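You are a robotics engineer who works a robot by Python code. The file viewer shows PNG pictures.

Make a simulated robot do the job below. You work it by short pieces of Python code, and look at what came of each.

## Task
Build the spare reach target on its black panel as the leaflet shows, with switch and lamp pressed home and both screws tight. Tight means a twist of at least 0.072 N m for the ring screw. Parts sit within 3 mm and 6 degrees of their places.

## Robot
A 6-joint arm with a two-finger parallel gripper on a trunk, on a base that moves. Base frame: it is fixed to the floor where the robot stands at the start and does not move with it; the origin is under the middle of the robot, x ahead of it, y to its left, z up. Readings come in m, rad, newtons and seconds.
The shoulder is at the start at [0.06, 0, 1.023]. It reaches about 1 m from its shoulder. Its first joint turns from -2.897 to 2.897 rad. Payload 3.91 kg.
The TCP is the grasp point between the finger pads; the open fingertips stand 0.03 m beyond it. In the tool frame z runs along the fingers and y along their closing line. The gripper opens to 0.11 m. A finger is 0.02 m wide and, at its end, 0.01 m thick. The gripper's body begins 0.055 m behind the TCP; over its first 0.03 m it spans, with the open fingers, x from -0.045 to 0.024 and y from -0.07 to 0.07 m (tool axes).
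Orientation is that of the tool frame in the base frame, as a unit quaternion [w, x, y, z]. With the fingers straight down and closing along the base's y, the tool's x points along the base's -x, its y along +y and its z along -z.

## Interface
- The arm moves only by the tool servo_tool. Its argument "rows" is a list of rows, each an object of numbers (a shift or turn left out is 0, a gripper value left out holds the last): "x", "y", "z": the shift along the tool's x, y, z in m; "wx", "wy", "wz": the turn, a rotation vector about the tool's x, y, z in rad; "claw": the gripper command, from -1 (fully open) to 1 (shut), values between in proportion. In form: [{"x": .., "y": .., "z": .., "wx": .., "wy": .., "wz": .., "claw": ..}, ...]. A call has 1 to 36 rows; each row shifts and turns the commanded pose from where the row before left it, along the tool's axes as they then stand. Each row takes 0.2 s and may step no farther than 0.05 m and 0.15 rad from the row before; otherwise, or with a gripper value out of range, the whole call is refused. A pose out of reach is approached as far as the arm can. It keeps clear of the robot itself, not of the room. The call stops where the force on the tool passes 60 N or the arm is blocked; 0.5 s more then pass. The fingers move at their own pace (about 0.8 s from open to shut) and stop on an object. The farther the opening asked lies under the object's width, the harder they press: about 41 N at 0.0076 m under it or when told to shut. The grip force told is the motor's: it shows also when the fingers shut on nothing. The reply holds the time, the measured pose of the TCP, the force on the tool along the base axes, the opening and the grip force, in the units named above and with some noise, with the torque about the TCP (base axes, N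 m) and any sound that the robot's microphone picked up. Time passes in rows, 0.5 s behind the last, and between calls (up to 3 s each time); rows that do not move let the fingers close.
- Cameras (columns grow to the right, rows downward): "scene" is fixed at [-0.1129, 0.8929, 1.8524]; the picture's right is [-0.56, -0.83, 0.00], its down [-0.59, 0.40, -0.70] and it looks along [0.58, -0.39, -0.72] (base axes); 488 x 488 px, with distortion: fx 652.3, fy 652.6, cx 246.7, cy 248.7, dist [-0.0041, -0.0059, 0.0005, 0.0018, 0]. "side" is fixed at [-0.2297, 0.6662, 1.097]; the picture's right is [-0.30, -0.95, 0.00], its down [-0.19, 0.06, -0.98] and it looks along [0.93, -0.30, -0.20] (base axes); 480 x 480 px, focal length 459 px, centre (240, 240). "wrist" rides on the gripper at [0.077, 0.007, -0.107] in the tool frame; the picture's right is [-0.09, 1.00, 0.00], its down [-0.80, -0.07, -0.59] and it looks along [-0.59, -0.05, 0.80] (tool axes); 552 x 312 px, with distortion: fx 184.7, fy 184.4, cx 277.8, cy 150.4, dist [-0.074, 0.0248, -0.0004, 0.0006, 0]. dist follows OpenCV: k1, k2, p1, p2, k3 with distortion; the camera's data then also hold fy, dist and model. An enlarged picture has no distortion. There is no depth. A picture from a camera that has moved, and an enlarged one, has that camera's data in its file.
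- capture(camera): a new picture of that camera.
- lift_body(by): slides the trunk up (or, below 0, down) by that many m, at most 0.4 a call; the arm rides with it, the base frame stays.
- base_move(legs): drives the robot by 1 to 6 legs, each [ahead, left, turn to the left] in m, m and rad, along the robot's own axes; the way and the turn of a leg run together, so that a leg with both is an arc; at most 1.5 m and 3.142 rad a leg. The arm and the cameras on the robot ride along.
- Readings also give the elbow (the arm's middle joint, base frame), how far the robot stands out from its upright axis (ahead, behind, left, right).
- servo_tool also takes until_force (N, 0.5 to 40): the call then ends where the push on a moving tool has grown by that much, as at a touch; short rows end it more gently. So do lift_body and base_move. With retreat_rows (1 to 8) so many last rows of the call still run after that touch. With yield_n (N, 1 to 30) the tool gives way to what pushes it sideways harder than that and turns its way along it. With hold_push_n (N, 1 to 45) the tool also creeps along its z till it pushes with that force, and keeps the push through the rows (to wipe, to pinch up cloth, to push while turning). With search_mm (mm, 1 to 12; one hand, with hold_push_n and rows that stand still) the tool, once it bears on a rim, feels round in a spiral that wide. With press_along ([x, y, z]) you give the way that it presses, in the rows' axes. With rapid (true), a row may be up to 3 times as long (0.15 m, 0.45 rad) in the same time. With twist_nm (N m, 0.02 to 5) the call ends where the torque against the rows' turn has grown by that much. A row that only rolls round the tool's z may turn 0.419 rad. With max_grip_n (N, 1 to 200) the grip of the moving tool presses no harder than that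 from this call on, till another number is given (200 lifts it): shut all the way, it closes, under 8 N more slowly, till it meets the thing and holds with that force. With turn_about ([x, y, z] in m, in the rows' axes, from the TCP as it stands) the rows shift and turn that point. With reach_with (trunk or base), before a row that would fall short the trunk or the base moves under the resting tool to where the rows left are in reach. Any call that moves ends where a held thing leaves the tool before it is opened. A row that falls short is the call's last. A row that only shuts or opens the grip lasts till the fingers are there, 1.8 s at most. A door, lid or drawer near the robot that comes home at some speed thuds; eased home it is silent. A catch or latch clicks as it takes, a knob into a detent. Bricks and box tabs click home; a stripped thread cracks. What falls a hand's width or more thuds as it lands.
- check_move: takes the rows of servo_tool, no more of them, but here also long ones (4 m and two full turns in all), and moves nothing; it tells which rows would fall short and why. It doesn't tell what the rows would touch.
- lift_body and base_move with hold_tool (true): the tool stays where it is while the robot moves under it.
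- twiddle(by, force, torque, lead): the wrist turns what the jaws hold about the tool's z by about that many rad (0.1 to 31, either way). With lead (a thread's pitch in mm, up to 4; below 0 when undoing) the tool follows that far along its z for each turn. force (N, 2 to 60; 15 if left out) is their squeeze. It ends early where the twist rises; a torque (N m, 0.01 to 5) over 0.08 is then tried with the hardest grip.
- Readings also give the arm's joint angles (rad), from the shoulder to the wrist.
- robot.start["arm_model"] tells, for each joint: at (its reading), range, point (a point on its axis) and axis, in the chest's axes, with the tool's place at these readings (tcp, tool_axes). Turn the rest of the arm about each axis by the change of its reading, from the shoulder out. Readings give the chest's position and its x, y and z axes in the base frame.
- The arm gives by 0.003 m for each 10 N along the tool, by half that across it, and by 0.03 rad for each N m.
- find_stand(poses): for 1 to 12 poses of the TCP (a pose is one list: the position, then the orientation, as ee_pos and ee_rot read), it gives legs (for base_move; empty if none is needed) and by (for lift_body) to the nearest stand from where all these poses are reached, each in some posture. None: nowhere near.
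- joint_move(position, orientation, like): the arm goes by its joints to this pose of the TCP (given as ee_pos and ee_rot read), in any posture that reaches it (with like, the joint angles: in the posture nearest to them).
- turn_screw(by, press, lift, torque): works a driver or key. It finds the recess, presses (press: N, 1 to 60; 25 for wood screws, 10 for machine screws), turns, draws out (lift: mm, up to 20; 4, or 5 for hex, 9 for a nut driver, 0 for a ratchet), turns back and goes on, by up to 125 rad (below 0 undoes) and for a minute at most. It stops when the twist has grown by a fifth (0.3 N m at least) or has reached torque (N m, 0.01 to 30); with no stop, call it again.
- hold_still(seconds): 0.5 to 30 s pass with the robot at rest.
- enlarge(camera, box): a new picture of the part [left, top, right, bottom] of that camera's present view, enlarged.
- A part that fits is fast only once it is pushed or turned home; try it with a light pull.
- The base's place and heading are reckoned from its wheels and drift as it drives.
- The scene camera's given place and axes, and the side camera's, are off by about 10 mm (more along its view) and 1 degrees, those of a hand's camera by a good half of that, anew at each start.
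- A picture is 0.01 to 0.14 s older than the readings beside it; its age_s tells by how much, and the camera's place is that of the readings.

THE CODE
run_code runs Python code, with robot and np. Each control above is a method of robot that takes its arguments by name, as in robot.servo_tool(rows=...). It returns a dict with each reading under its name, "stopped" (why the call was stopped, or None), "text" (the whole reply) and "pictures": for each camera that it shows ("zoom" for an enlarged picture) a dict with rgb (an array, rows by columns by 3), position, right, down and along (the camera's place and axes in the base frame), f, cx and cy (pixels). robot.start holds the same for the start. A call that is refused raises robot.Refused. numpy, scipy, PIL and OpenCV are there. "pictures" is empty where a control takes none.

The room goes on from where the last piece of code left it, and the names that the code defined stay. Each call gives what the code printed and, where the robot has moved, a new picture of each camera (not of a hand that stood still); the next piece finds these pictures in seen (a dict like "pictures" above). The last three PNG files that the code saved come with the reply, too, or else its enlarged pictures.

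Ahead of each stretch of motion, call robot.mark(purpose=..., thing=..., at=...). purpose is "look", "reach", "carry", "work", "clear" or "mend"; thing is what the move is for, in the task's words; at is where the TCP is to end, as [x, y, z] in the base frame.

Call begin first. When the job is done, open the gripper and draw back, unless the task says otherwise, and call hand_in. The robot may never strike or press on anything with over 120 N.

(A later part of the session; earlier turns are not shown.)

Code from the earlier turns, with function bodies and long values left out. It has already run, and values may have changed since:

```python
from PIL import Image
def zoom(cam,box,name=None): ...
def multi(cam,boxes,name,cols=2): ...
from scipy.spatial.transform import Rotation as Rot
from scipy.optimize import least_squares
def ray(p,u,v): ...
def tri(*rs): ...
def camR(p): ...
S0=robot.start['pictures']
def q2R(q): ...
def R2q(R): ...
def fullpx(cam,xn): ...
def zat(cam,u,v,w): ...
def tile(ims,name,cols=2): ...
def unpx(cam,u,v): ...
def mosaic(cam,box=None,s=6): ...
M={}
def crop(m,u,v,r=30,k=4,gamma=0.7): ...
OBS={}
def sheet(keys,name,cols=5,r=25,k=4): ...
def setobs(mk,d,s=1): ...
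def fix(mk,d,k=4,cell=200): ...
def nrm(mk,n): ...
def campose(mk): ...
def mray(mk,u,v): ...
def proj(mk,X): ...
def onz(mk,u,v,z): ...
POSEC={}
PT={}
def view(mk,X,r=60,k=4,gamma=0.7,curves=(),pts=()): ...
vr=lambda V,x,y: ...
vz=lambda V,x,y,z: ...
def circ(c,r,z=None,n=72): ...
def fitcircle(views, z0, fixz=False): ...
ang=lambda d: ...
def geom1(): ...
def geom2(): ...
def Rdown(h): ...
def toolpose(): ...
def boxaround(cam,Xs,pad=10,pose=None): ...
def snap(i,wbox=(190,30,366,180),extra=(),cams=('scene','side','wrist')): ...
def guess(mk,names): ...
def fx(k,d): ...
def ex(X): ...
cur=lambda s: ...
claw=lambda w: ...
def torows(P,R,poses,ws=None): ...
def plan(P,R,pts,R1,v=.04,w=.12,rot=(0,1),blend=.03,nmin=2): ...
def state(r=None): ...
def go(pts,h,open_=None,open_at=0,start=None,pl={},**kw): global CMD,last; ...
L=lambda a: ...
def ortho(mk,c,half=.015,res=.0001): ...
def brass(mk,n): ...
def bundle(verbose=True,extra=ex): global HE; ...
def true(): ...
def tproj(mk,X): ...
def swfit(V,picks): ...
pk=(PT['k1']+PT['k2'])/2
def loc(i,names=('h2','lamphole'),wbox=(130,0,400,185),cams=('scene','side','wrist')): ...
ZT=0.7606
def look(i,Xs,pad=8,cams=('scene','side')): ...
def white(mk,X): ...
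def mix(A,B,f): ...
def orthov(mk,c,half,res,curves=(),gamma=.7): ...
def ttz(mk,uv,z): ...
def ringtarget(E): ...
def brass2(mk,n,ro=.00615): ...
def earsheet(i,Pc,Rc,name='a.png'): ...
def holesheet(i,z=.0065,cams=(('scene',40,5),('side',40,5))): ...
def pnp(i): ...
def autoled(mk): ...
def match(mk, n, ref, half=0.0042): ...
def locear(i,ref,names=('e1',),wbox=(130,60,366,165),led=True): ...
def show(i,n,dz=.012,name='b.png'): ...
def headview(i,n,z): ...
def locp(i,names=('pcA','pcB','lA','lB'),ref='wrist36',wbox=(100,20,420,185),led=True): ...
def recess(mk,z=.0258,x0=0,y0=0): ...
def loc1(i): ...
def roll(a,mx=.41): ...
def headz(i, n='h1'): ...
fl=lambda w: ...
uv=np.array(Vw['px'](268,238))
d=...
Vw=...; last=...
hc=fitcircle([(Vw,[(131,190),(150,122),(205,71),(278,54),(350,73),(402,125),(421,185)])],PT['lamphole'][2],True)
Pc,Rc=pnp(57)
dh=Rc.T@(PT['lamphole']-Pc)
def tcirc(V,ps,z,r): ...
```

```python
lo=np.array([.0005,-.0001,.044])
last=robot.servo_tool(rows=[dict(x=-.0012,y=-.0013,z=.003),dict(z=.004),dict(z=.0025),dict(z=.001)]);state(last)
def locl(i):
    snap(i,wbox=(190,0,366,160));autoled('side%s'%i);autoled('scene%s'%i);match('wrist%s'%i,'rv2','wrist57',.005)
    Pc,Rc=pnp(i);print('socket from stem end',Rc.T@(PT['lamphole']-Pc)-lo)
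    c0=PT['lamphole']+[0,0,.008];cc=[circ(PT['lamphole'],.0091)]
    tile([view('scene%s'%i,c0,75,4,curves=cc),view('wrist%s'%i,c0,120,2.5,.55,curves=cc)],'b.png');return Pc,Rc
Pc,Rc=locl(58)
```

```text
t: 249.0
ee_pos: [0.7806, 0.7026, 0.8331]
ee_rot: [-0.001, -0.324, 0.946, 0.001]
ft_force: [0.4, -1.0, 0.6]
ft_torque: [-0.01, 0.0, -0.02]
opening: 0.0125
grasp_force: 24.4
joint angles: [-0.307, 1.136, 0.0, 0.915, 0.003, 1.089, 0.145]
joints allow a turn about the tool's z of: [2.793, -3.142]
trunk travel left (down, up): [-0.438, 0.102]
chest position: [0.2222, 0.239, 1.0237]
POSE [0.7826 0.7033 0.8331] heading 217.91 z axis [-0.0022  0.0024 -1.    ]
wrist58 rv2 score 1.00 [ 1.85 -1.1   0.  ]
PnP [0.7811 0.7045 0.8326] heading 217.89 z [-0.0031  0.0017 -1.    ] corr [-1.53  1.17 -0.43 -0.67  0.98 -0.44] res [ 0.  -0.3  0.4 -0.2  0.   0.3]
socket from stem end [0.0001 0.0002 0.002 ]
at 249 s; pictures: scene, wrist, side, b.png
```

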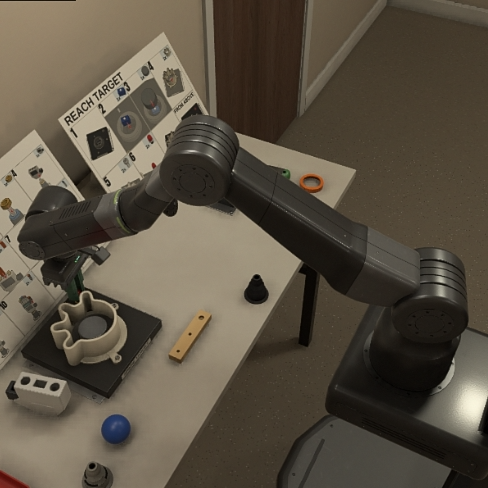

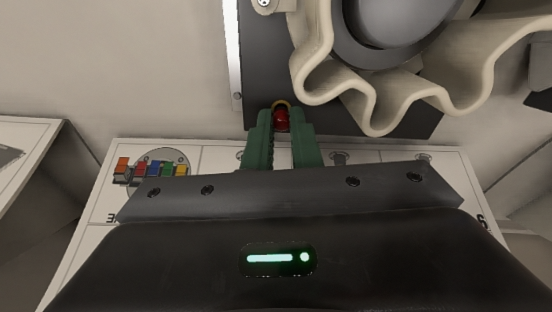

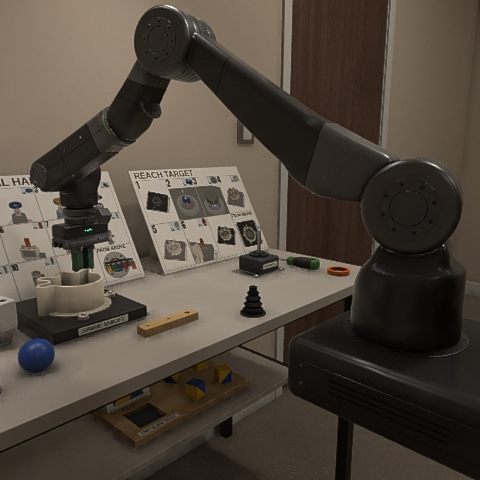

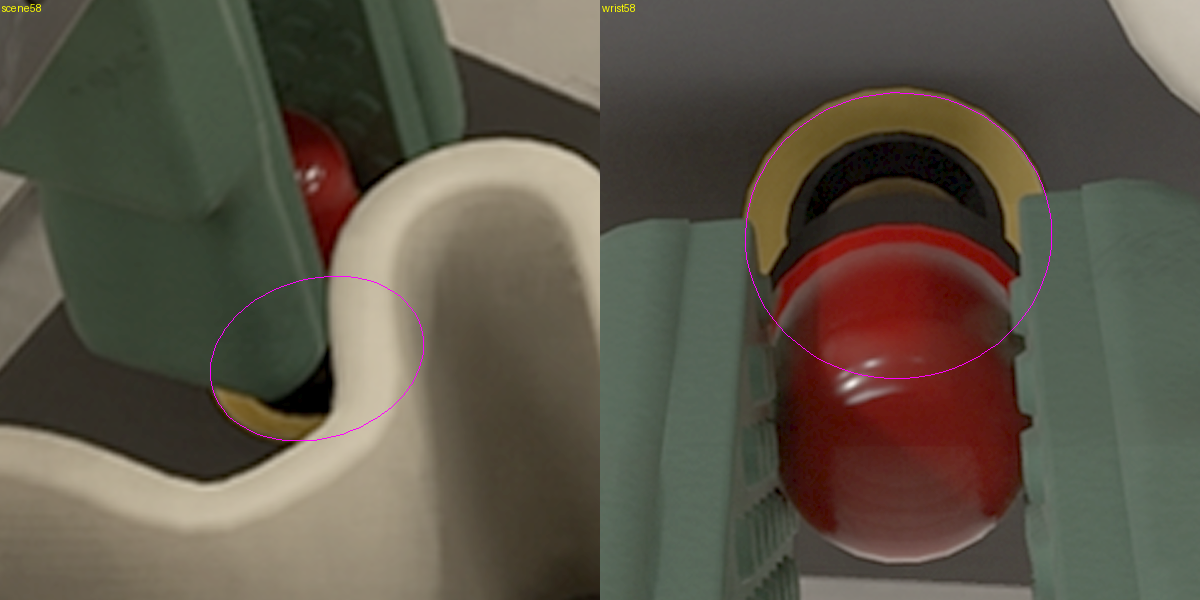

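```python
robot.mark(purpose='work',thing='lamp',at=L(PT['lamphole']+[0,0,.035]))
z58=Pc[2]
last=robot.servo_tool(rows=[dict(x=.0002,y=.0001,z=.002)]+[dict(z=.002)]*9,until_force=24);state(last)
Pc,Rc=locl(59);print('went',z58-Pc[2])
```

```text
t: 251.2
ee_pos: [0.7824, 0.7024, 0.8204]
ee_rot: [-0.002, -0.324, 0.946, 0.001]
ft_force: [-3.2, -3.6, 18.4]
ft_torque: [-0.14, 0.14, -0.01]
opening: 0.0125
grasp_force: 24.2
joint angles: [-0.307, 1.161, 0.0, 0.906, 0.003, 1.077, 0.145]
joints allow a turn about the tool's z of: [2.793, -3.142]
trunk travel left (down, up): [-0.438, 0.102]
chest position: [0.2202, 0.2366, 1.0219]
heard: snap
POSE [0.7814 0.7043 0.8208] heading 217.94 z axis [-0.0042  0.0024 -1.    ]
wrist59 rv2 score 0.97 [ 0.45 -0.1   0.  ]
PnP [0.7811 0.7046 0.8206] heading 217.90 z [-0.0045  0.0004 -1.    ] corr [-0.32  0.29 -0.24 -1.98  0.29 -0.65] res [-0.4 -0.3  0.5 -0.1  0.1  0.1]
socket from stem end [ 0.      0.0001 -0.0101]
went 0.01203655198409681
at 251 s; pictures: scene, wrist, side, b.png
```

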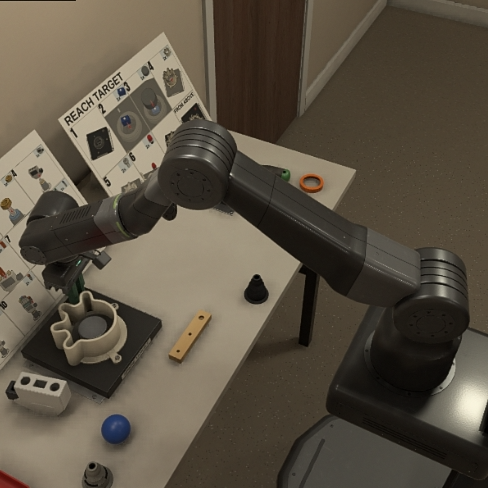

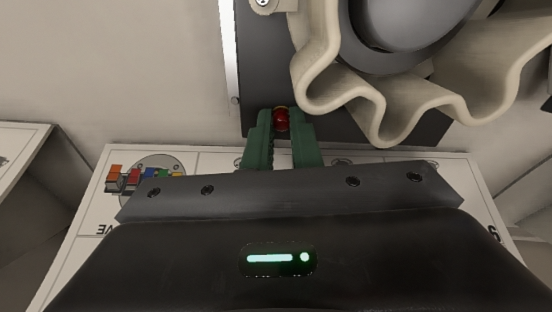

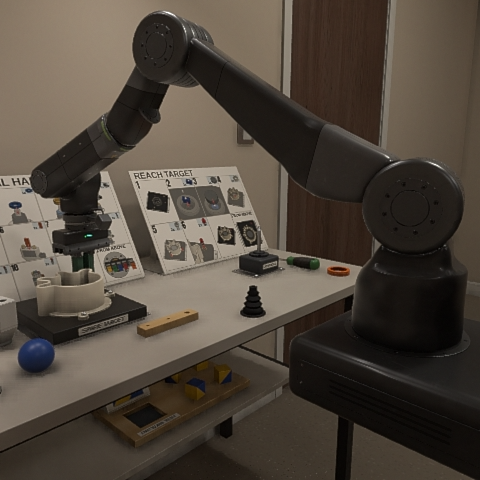

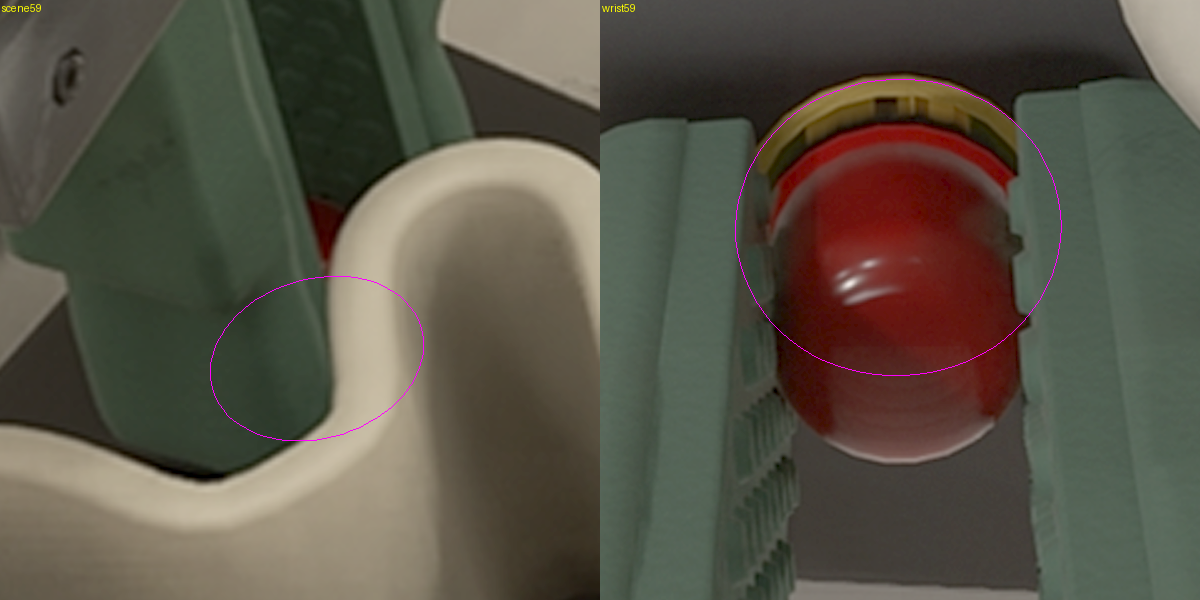

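```python
r1=robot.servo_tool(rows=[dict(z=-.004),dict(z=-.003),dict(z=-.001),dict(z=-.0005),{},{}])
if 'heard' not in r1['text']:
    robot.mark(purpose='clear',thing='lamp',at=L(PT['lamphole']+[0,0,.12]))
    last=robot.servo_tool(rows=[dict(z=.0015),{'claw':claw(.021)}])
print(r1['text']);state(last)
Pc,Rc=locl(60)
```

```text
t: 252.5
ee_pos: [0.7825, 0.7024, 0.8204]
ee_rot: [-0.002, -0.324, 0.946, 0.002]
ft_force: [-1.7, -1.3, 1.5]
mean force: [-1.89, -2.17, 0.8]
ft_torque: [-0.04, 0.02, 0.0]
opening: 0.0125
grasp_force: 23.9
joint angles: [-0.307, 1.157, 0.0, 0.909, 0.003, 1.077, 0.145]
elbow: [0.5327, 0.5359, 1.24]
joints allow a turn about the tool's z of: [2.793, -3.142]
trunk travel left (down, up): [-0.438, 0.102]
robot x, y, heading: [0.2202, 0.2343, 0.502]
stands out: [0.763, 0.28, 0.28, 0.28]
chest position: [0.2226, 0.2388, 1.023]
chest axes: [[0.8781, 0.4785, -0.0017], [-0.4785, 0.8781, -0.0006], [0.0012, 0.0013, 1.0]]
t: 253.4
ee_pos: [0.7809, 0.7034, 0.8182]
ee_rot: [0.0, -0.323, 0.946, 0.003]
ft_force: [-0.4, -0.5, 0.4]
ft_torque: [-0.02, 0.02, 0.0]
opening: 0.0215
grasp_force: 0.0
joint angles: [-0.307, 1.154, 0.0, 0.918, 0.005, 1.063, 0.145]
joints allow a turn about the tool's z of: [2.793, -3.142]
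trunk travel left (down, up): [-0.438, 0.102]
chest position: [0.2229, 0.239, 1.0229]
POSE [0.7817 0.703  0.8193] heading 217.85 z axis [ 0.0001  0.0053 -1.    ]
wrist60 rv2 score 0.96 [ 0.85 -1.6   0.  ]
PnP [0.7811 0.7046 0.8193] heading 217.82 z [-0.0013  0.0046 -1.    ] corr [-0.68  1.67 -0.03 -0.71  1.4  -0.52] res [ 0.1 -0.4  0.2 -0.2  0.3  0.4]
socket from stem end [ 0.0002  0.     -0.0114]
at 253 s; pictures: scene, wrist, side, b.png
```

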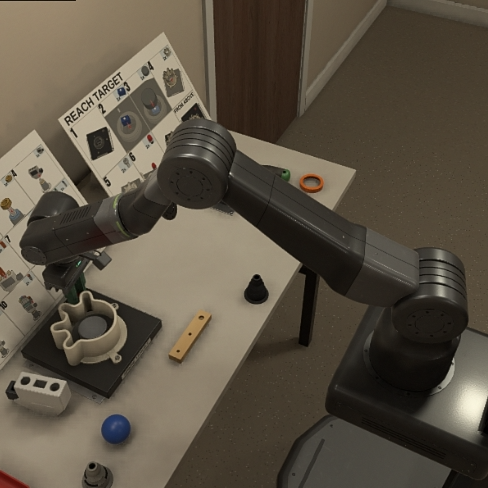

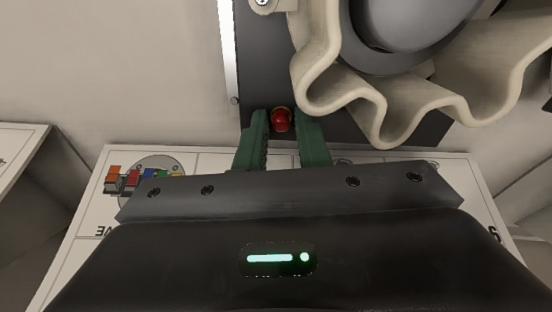

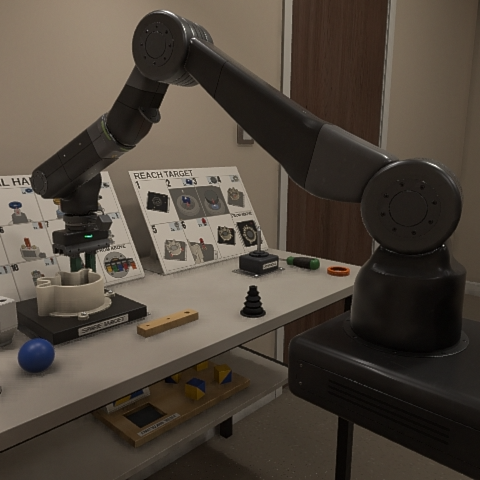

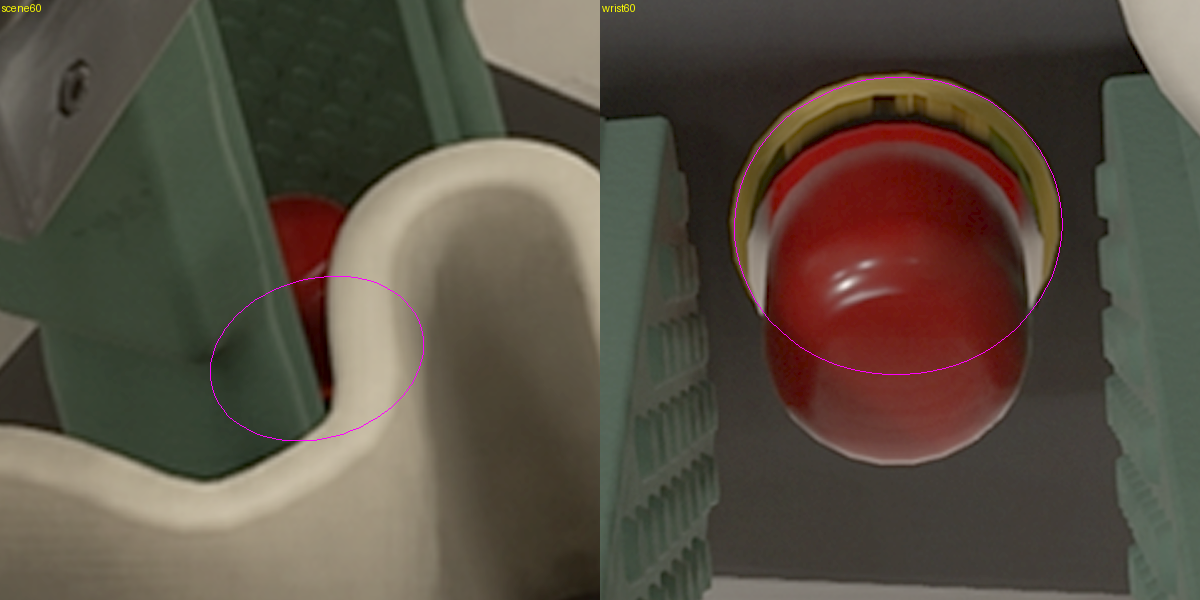

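```python
end=np.array([.725,.685,1.04])
robot.mark(purpose='clear',thing='lamp',at=L(end))
go([Pc+[0,0,.11],end],217.9,open_=.11,open_at=5,start=(Pc,Rdown(217.9)),pl=dict(v=.036,blend=.035))
P,R=snap(61,wbox=(190,10,400,150),extra=list(circ(pk,.13)))
tile([view('wrist61',pk+[.02,0,.02],400,1.25)],'a.png',1)
Va=view('scene61',pk+[0,0,.025],300,1.5);Vb=view('side61',pk+[0,0,.025],300,1.5);tile([Va,Vb],'b.png')
now=robot.capture(camera='scene')['pictures']['scene']['rgb'];now2=robot.capture(camera='side')['pictures']['side']['rgb']
df=lambda a,b:np.clip(np.abs(a.astype(int)-b.astype(int))*3,0,255).astype(np.uint8)
tile([df(now,S0['scene']['rgb']),df(now2,S0['side']['rgb'])],'c.png')
```

```text
t: 255.6
ee_pos: [0.725, 0.6836, 1.0395]
ee_rot: [0.003, -0.323, 0.946, 0.002]
ft_force: [-0.5, -0.6, -0.1]
ft_torque: [0.03, 0.01, 0.01]
opening: 0.1101
grasp_force: 0.0
joint angles: [-0.354, 0.775, 0.0, 0.99, 0.0, 1.368, 0.194]
joints allow a turn about the tool's z of: [2.793, -3.142]
trunk travel left (down, up): [-0.438, 0.102]
chest position: [0.2223, 0.2387, 1.023]
POSE [0.7247 0.6847 1.0403] heading 217.84 z axis [ 0.004   0.0039 -1.    ]
rows 9 err mm [-0.2507 -0.2779  0.3314] deg [ 0.2246 -0.2286 -0.0578]
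at 256 s; pictures: scene, wrist, side, a.png, b.png, c.png
```

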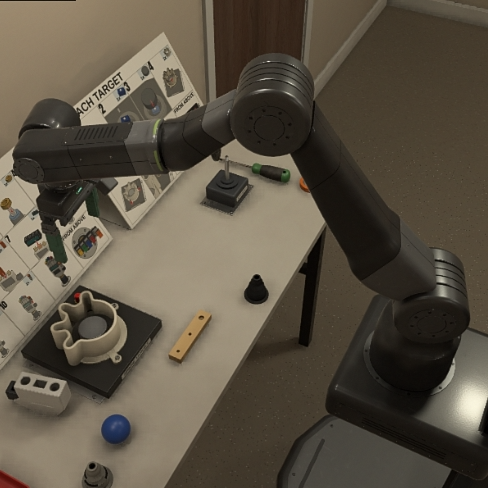

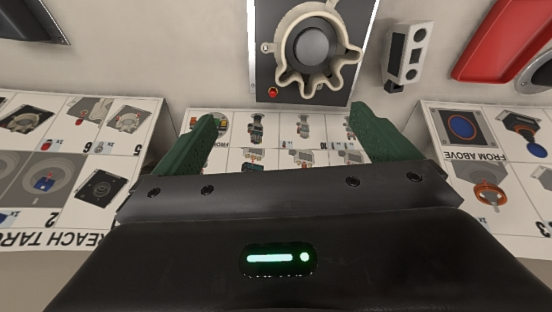

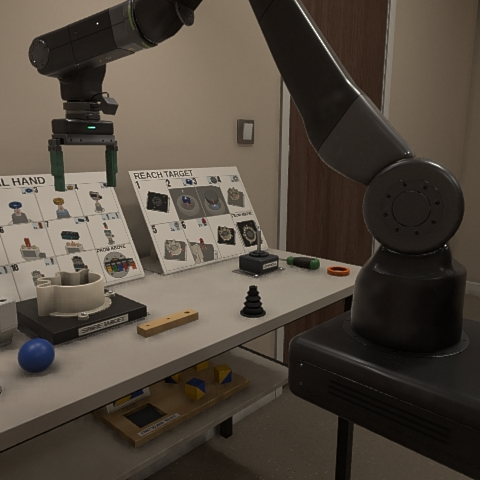

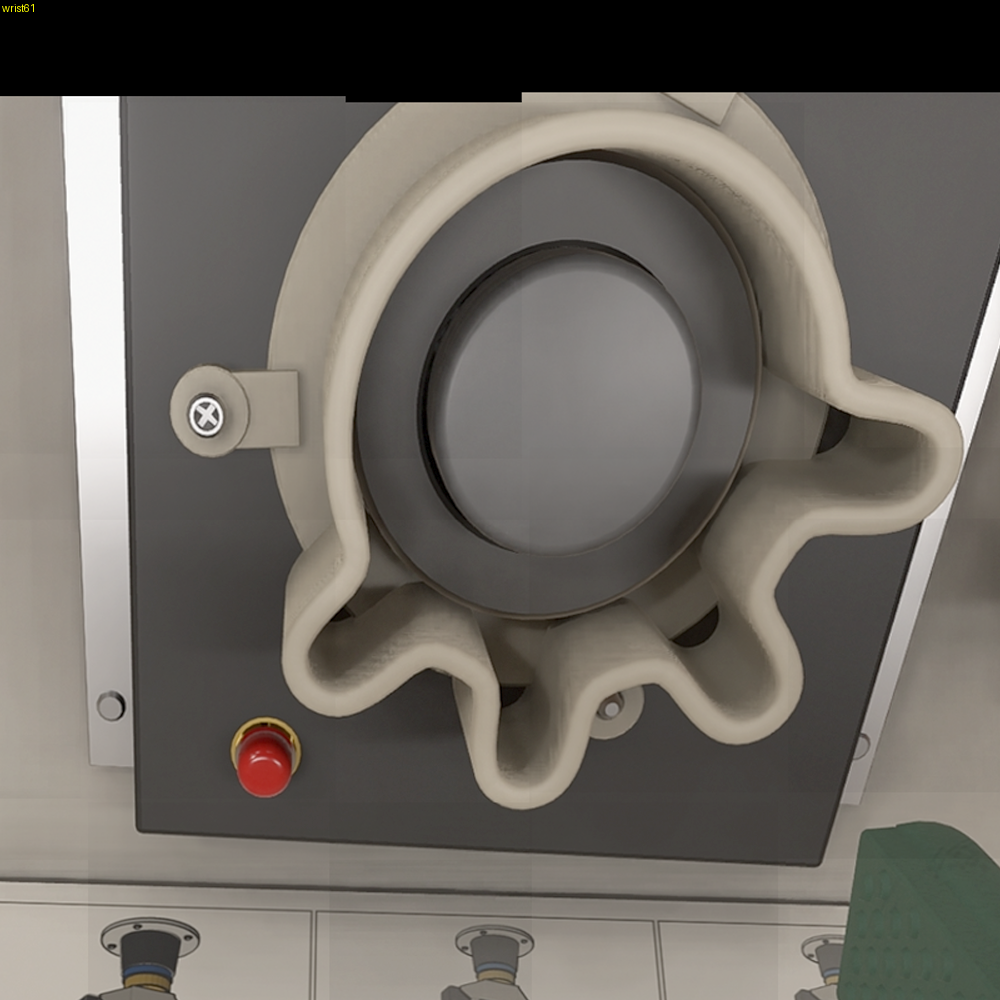

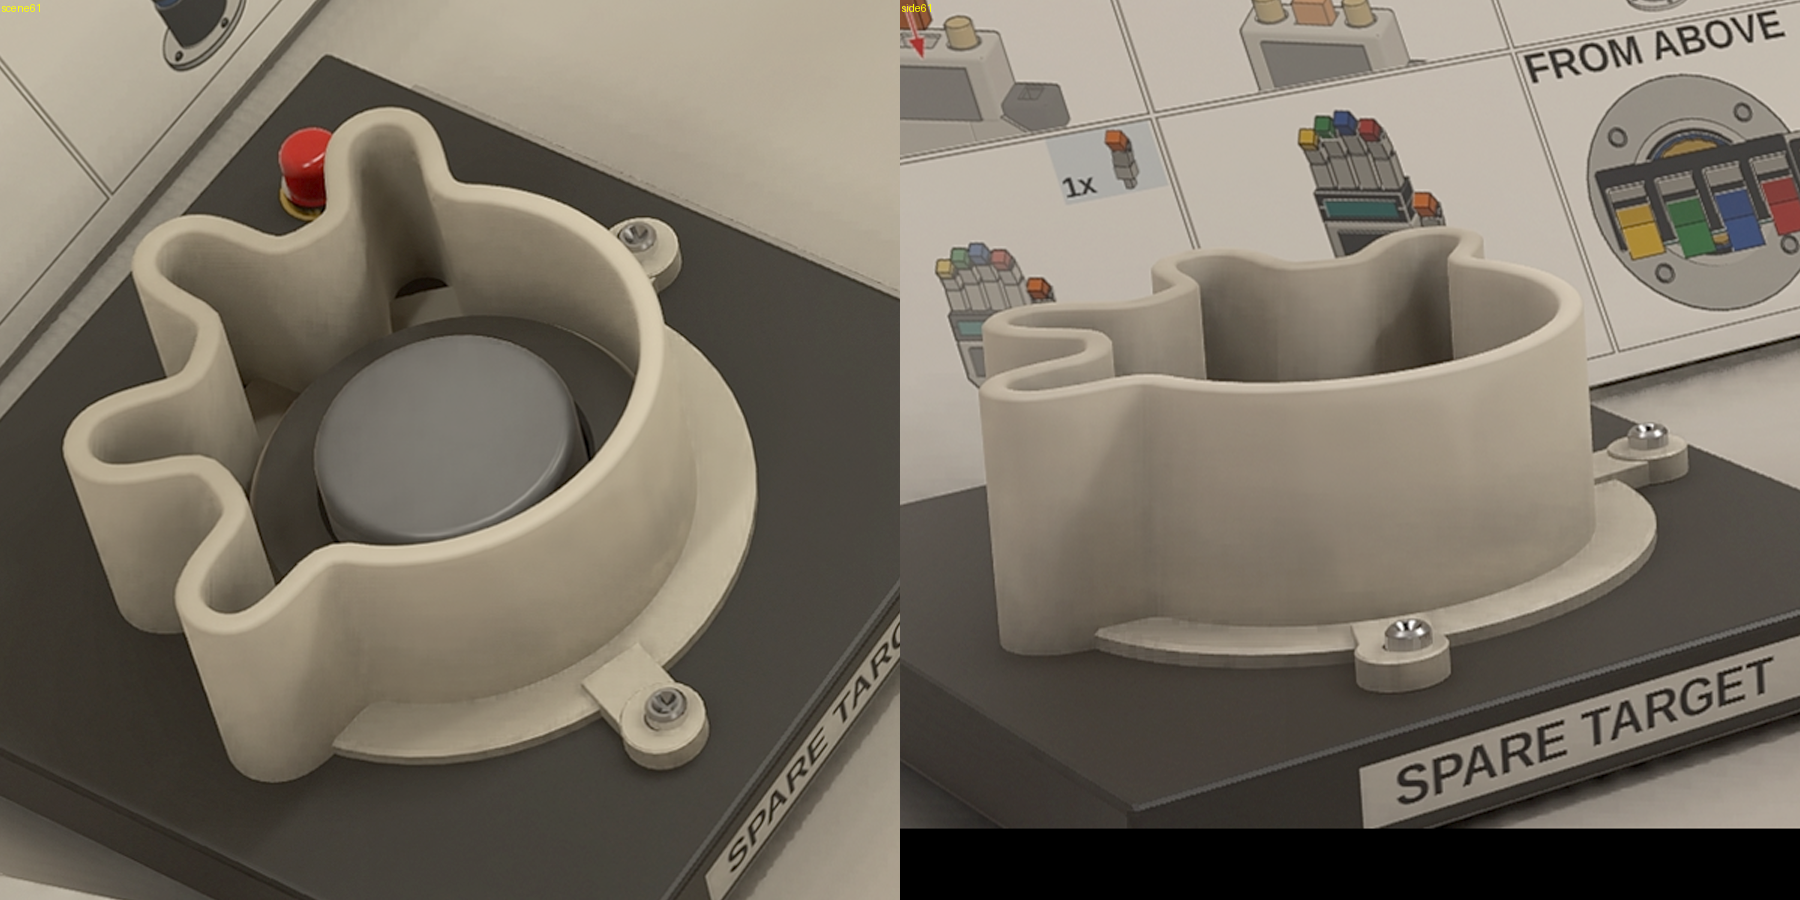

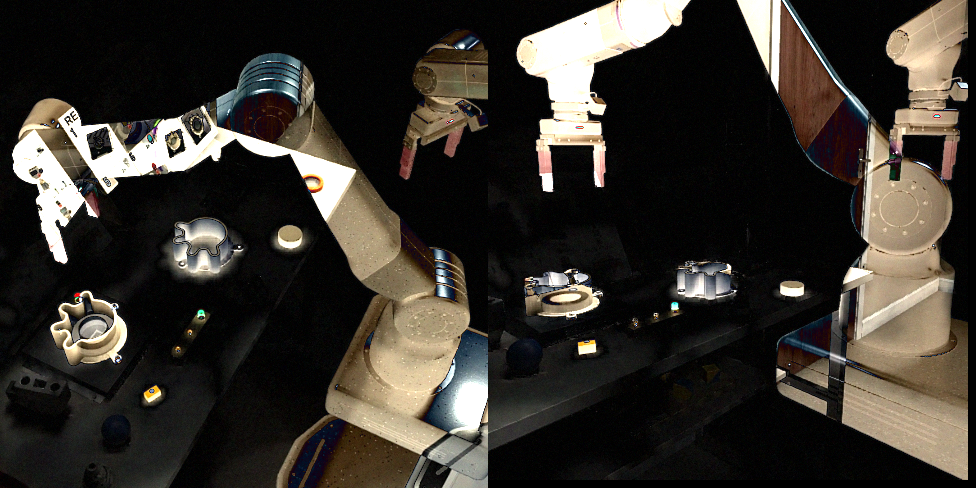

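```python
Vw=view('wrist61',pk+[.02,0,.02],400,1.25)
OBS['wrist61']={'hd1':np.array(Vw['px'](206,415)),'pin':np.array(Vw['px'](612,709)),'rv2':np.array(Vw['px'](109,707))};autoled('side61');pnp(61)
bt=np.array([.6765,.7149,.8166]);lh=PT['lamphole']
cs=[circ(bt,.0277),circ(lh+[0,0,.0002],.0079),circ(lh+[0,0,.0042],.0079),circ([.6768,.7147,.8402],.051)]
tile([view('scene61',bt,125,2.4,curves=cs),view('wrist61',bt,150,2,curves=cs),view('scene61',lh+[0,0,.006],50,6,curves=cs),view('wrist61',lh+[0,0,.006],50,6,curves=cs)],'a.png')
```

```text
PnP [0.7257 0.6853 1.0401] heading 217.83 z [ 0.0037  0.0046 -1.    ] corr [ 0.98  0.57 -0.25  0.69  0.25 -0.27] res [-0.1  0.8  0.   0.2  0.2 -1.  -0.1  0. ]
at 256 s; pictures: a.png
```

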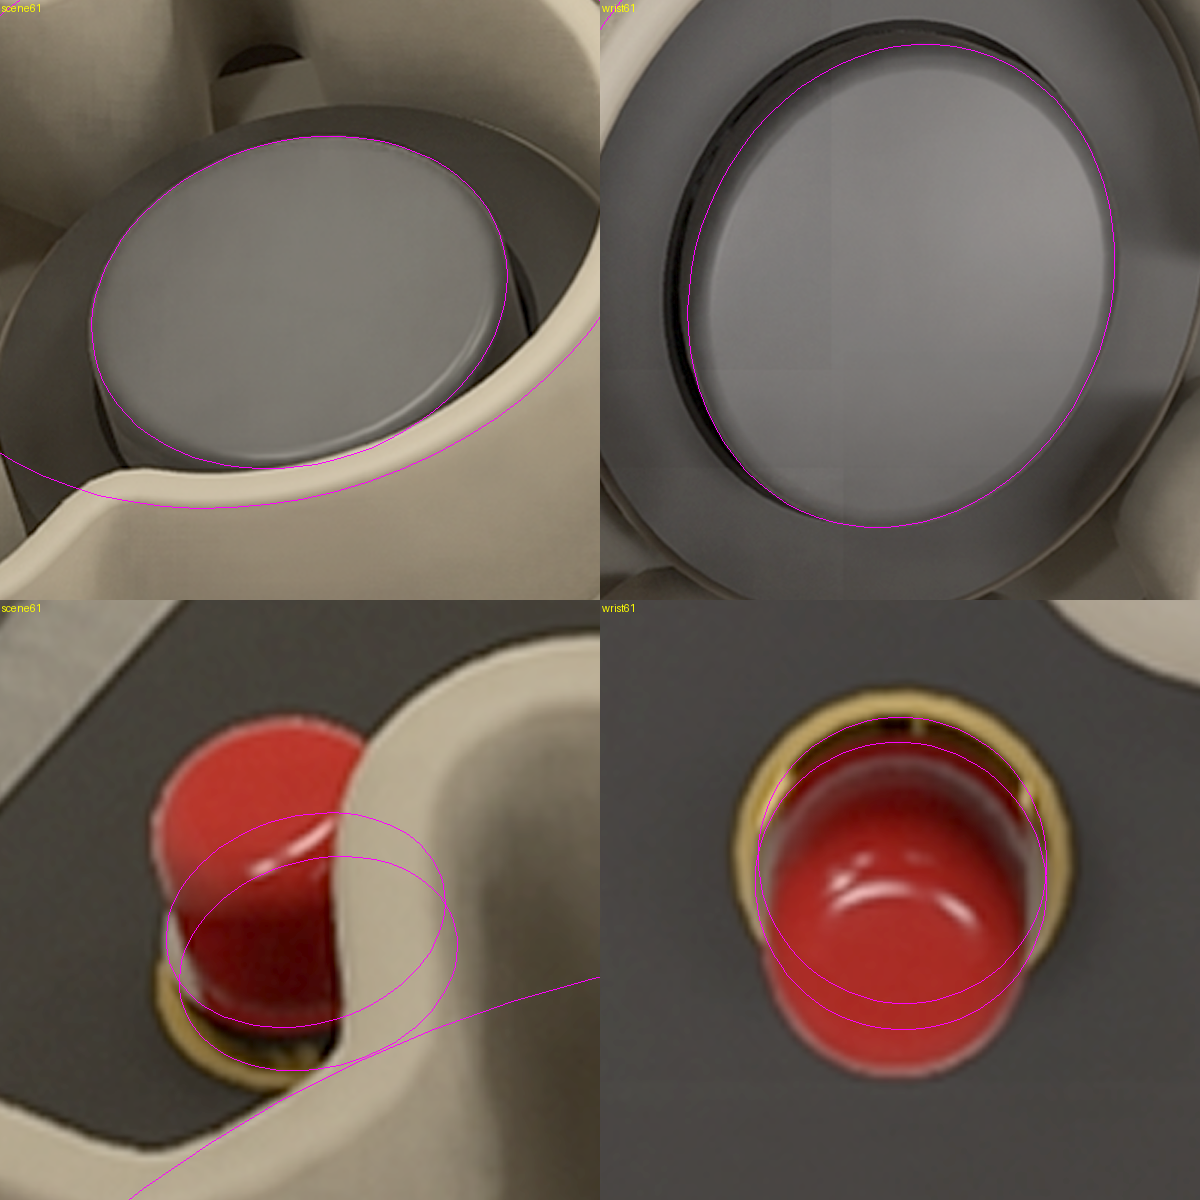

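Request:
hand_in()

```text
Handed in.
```

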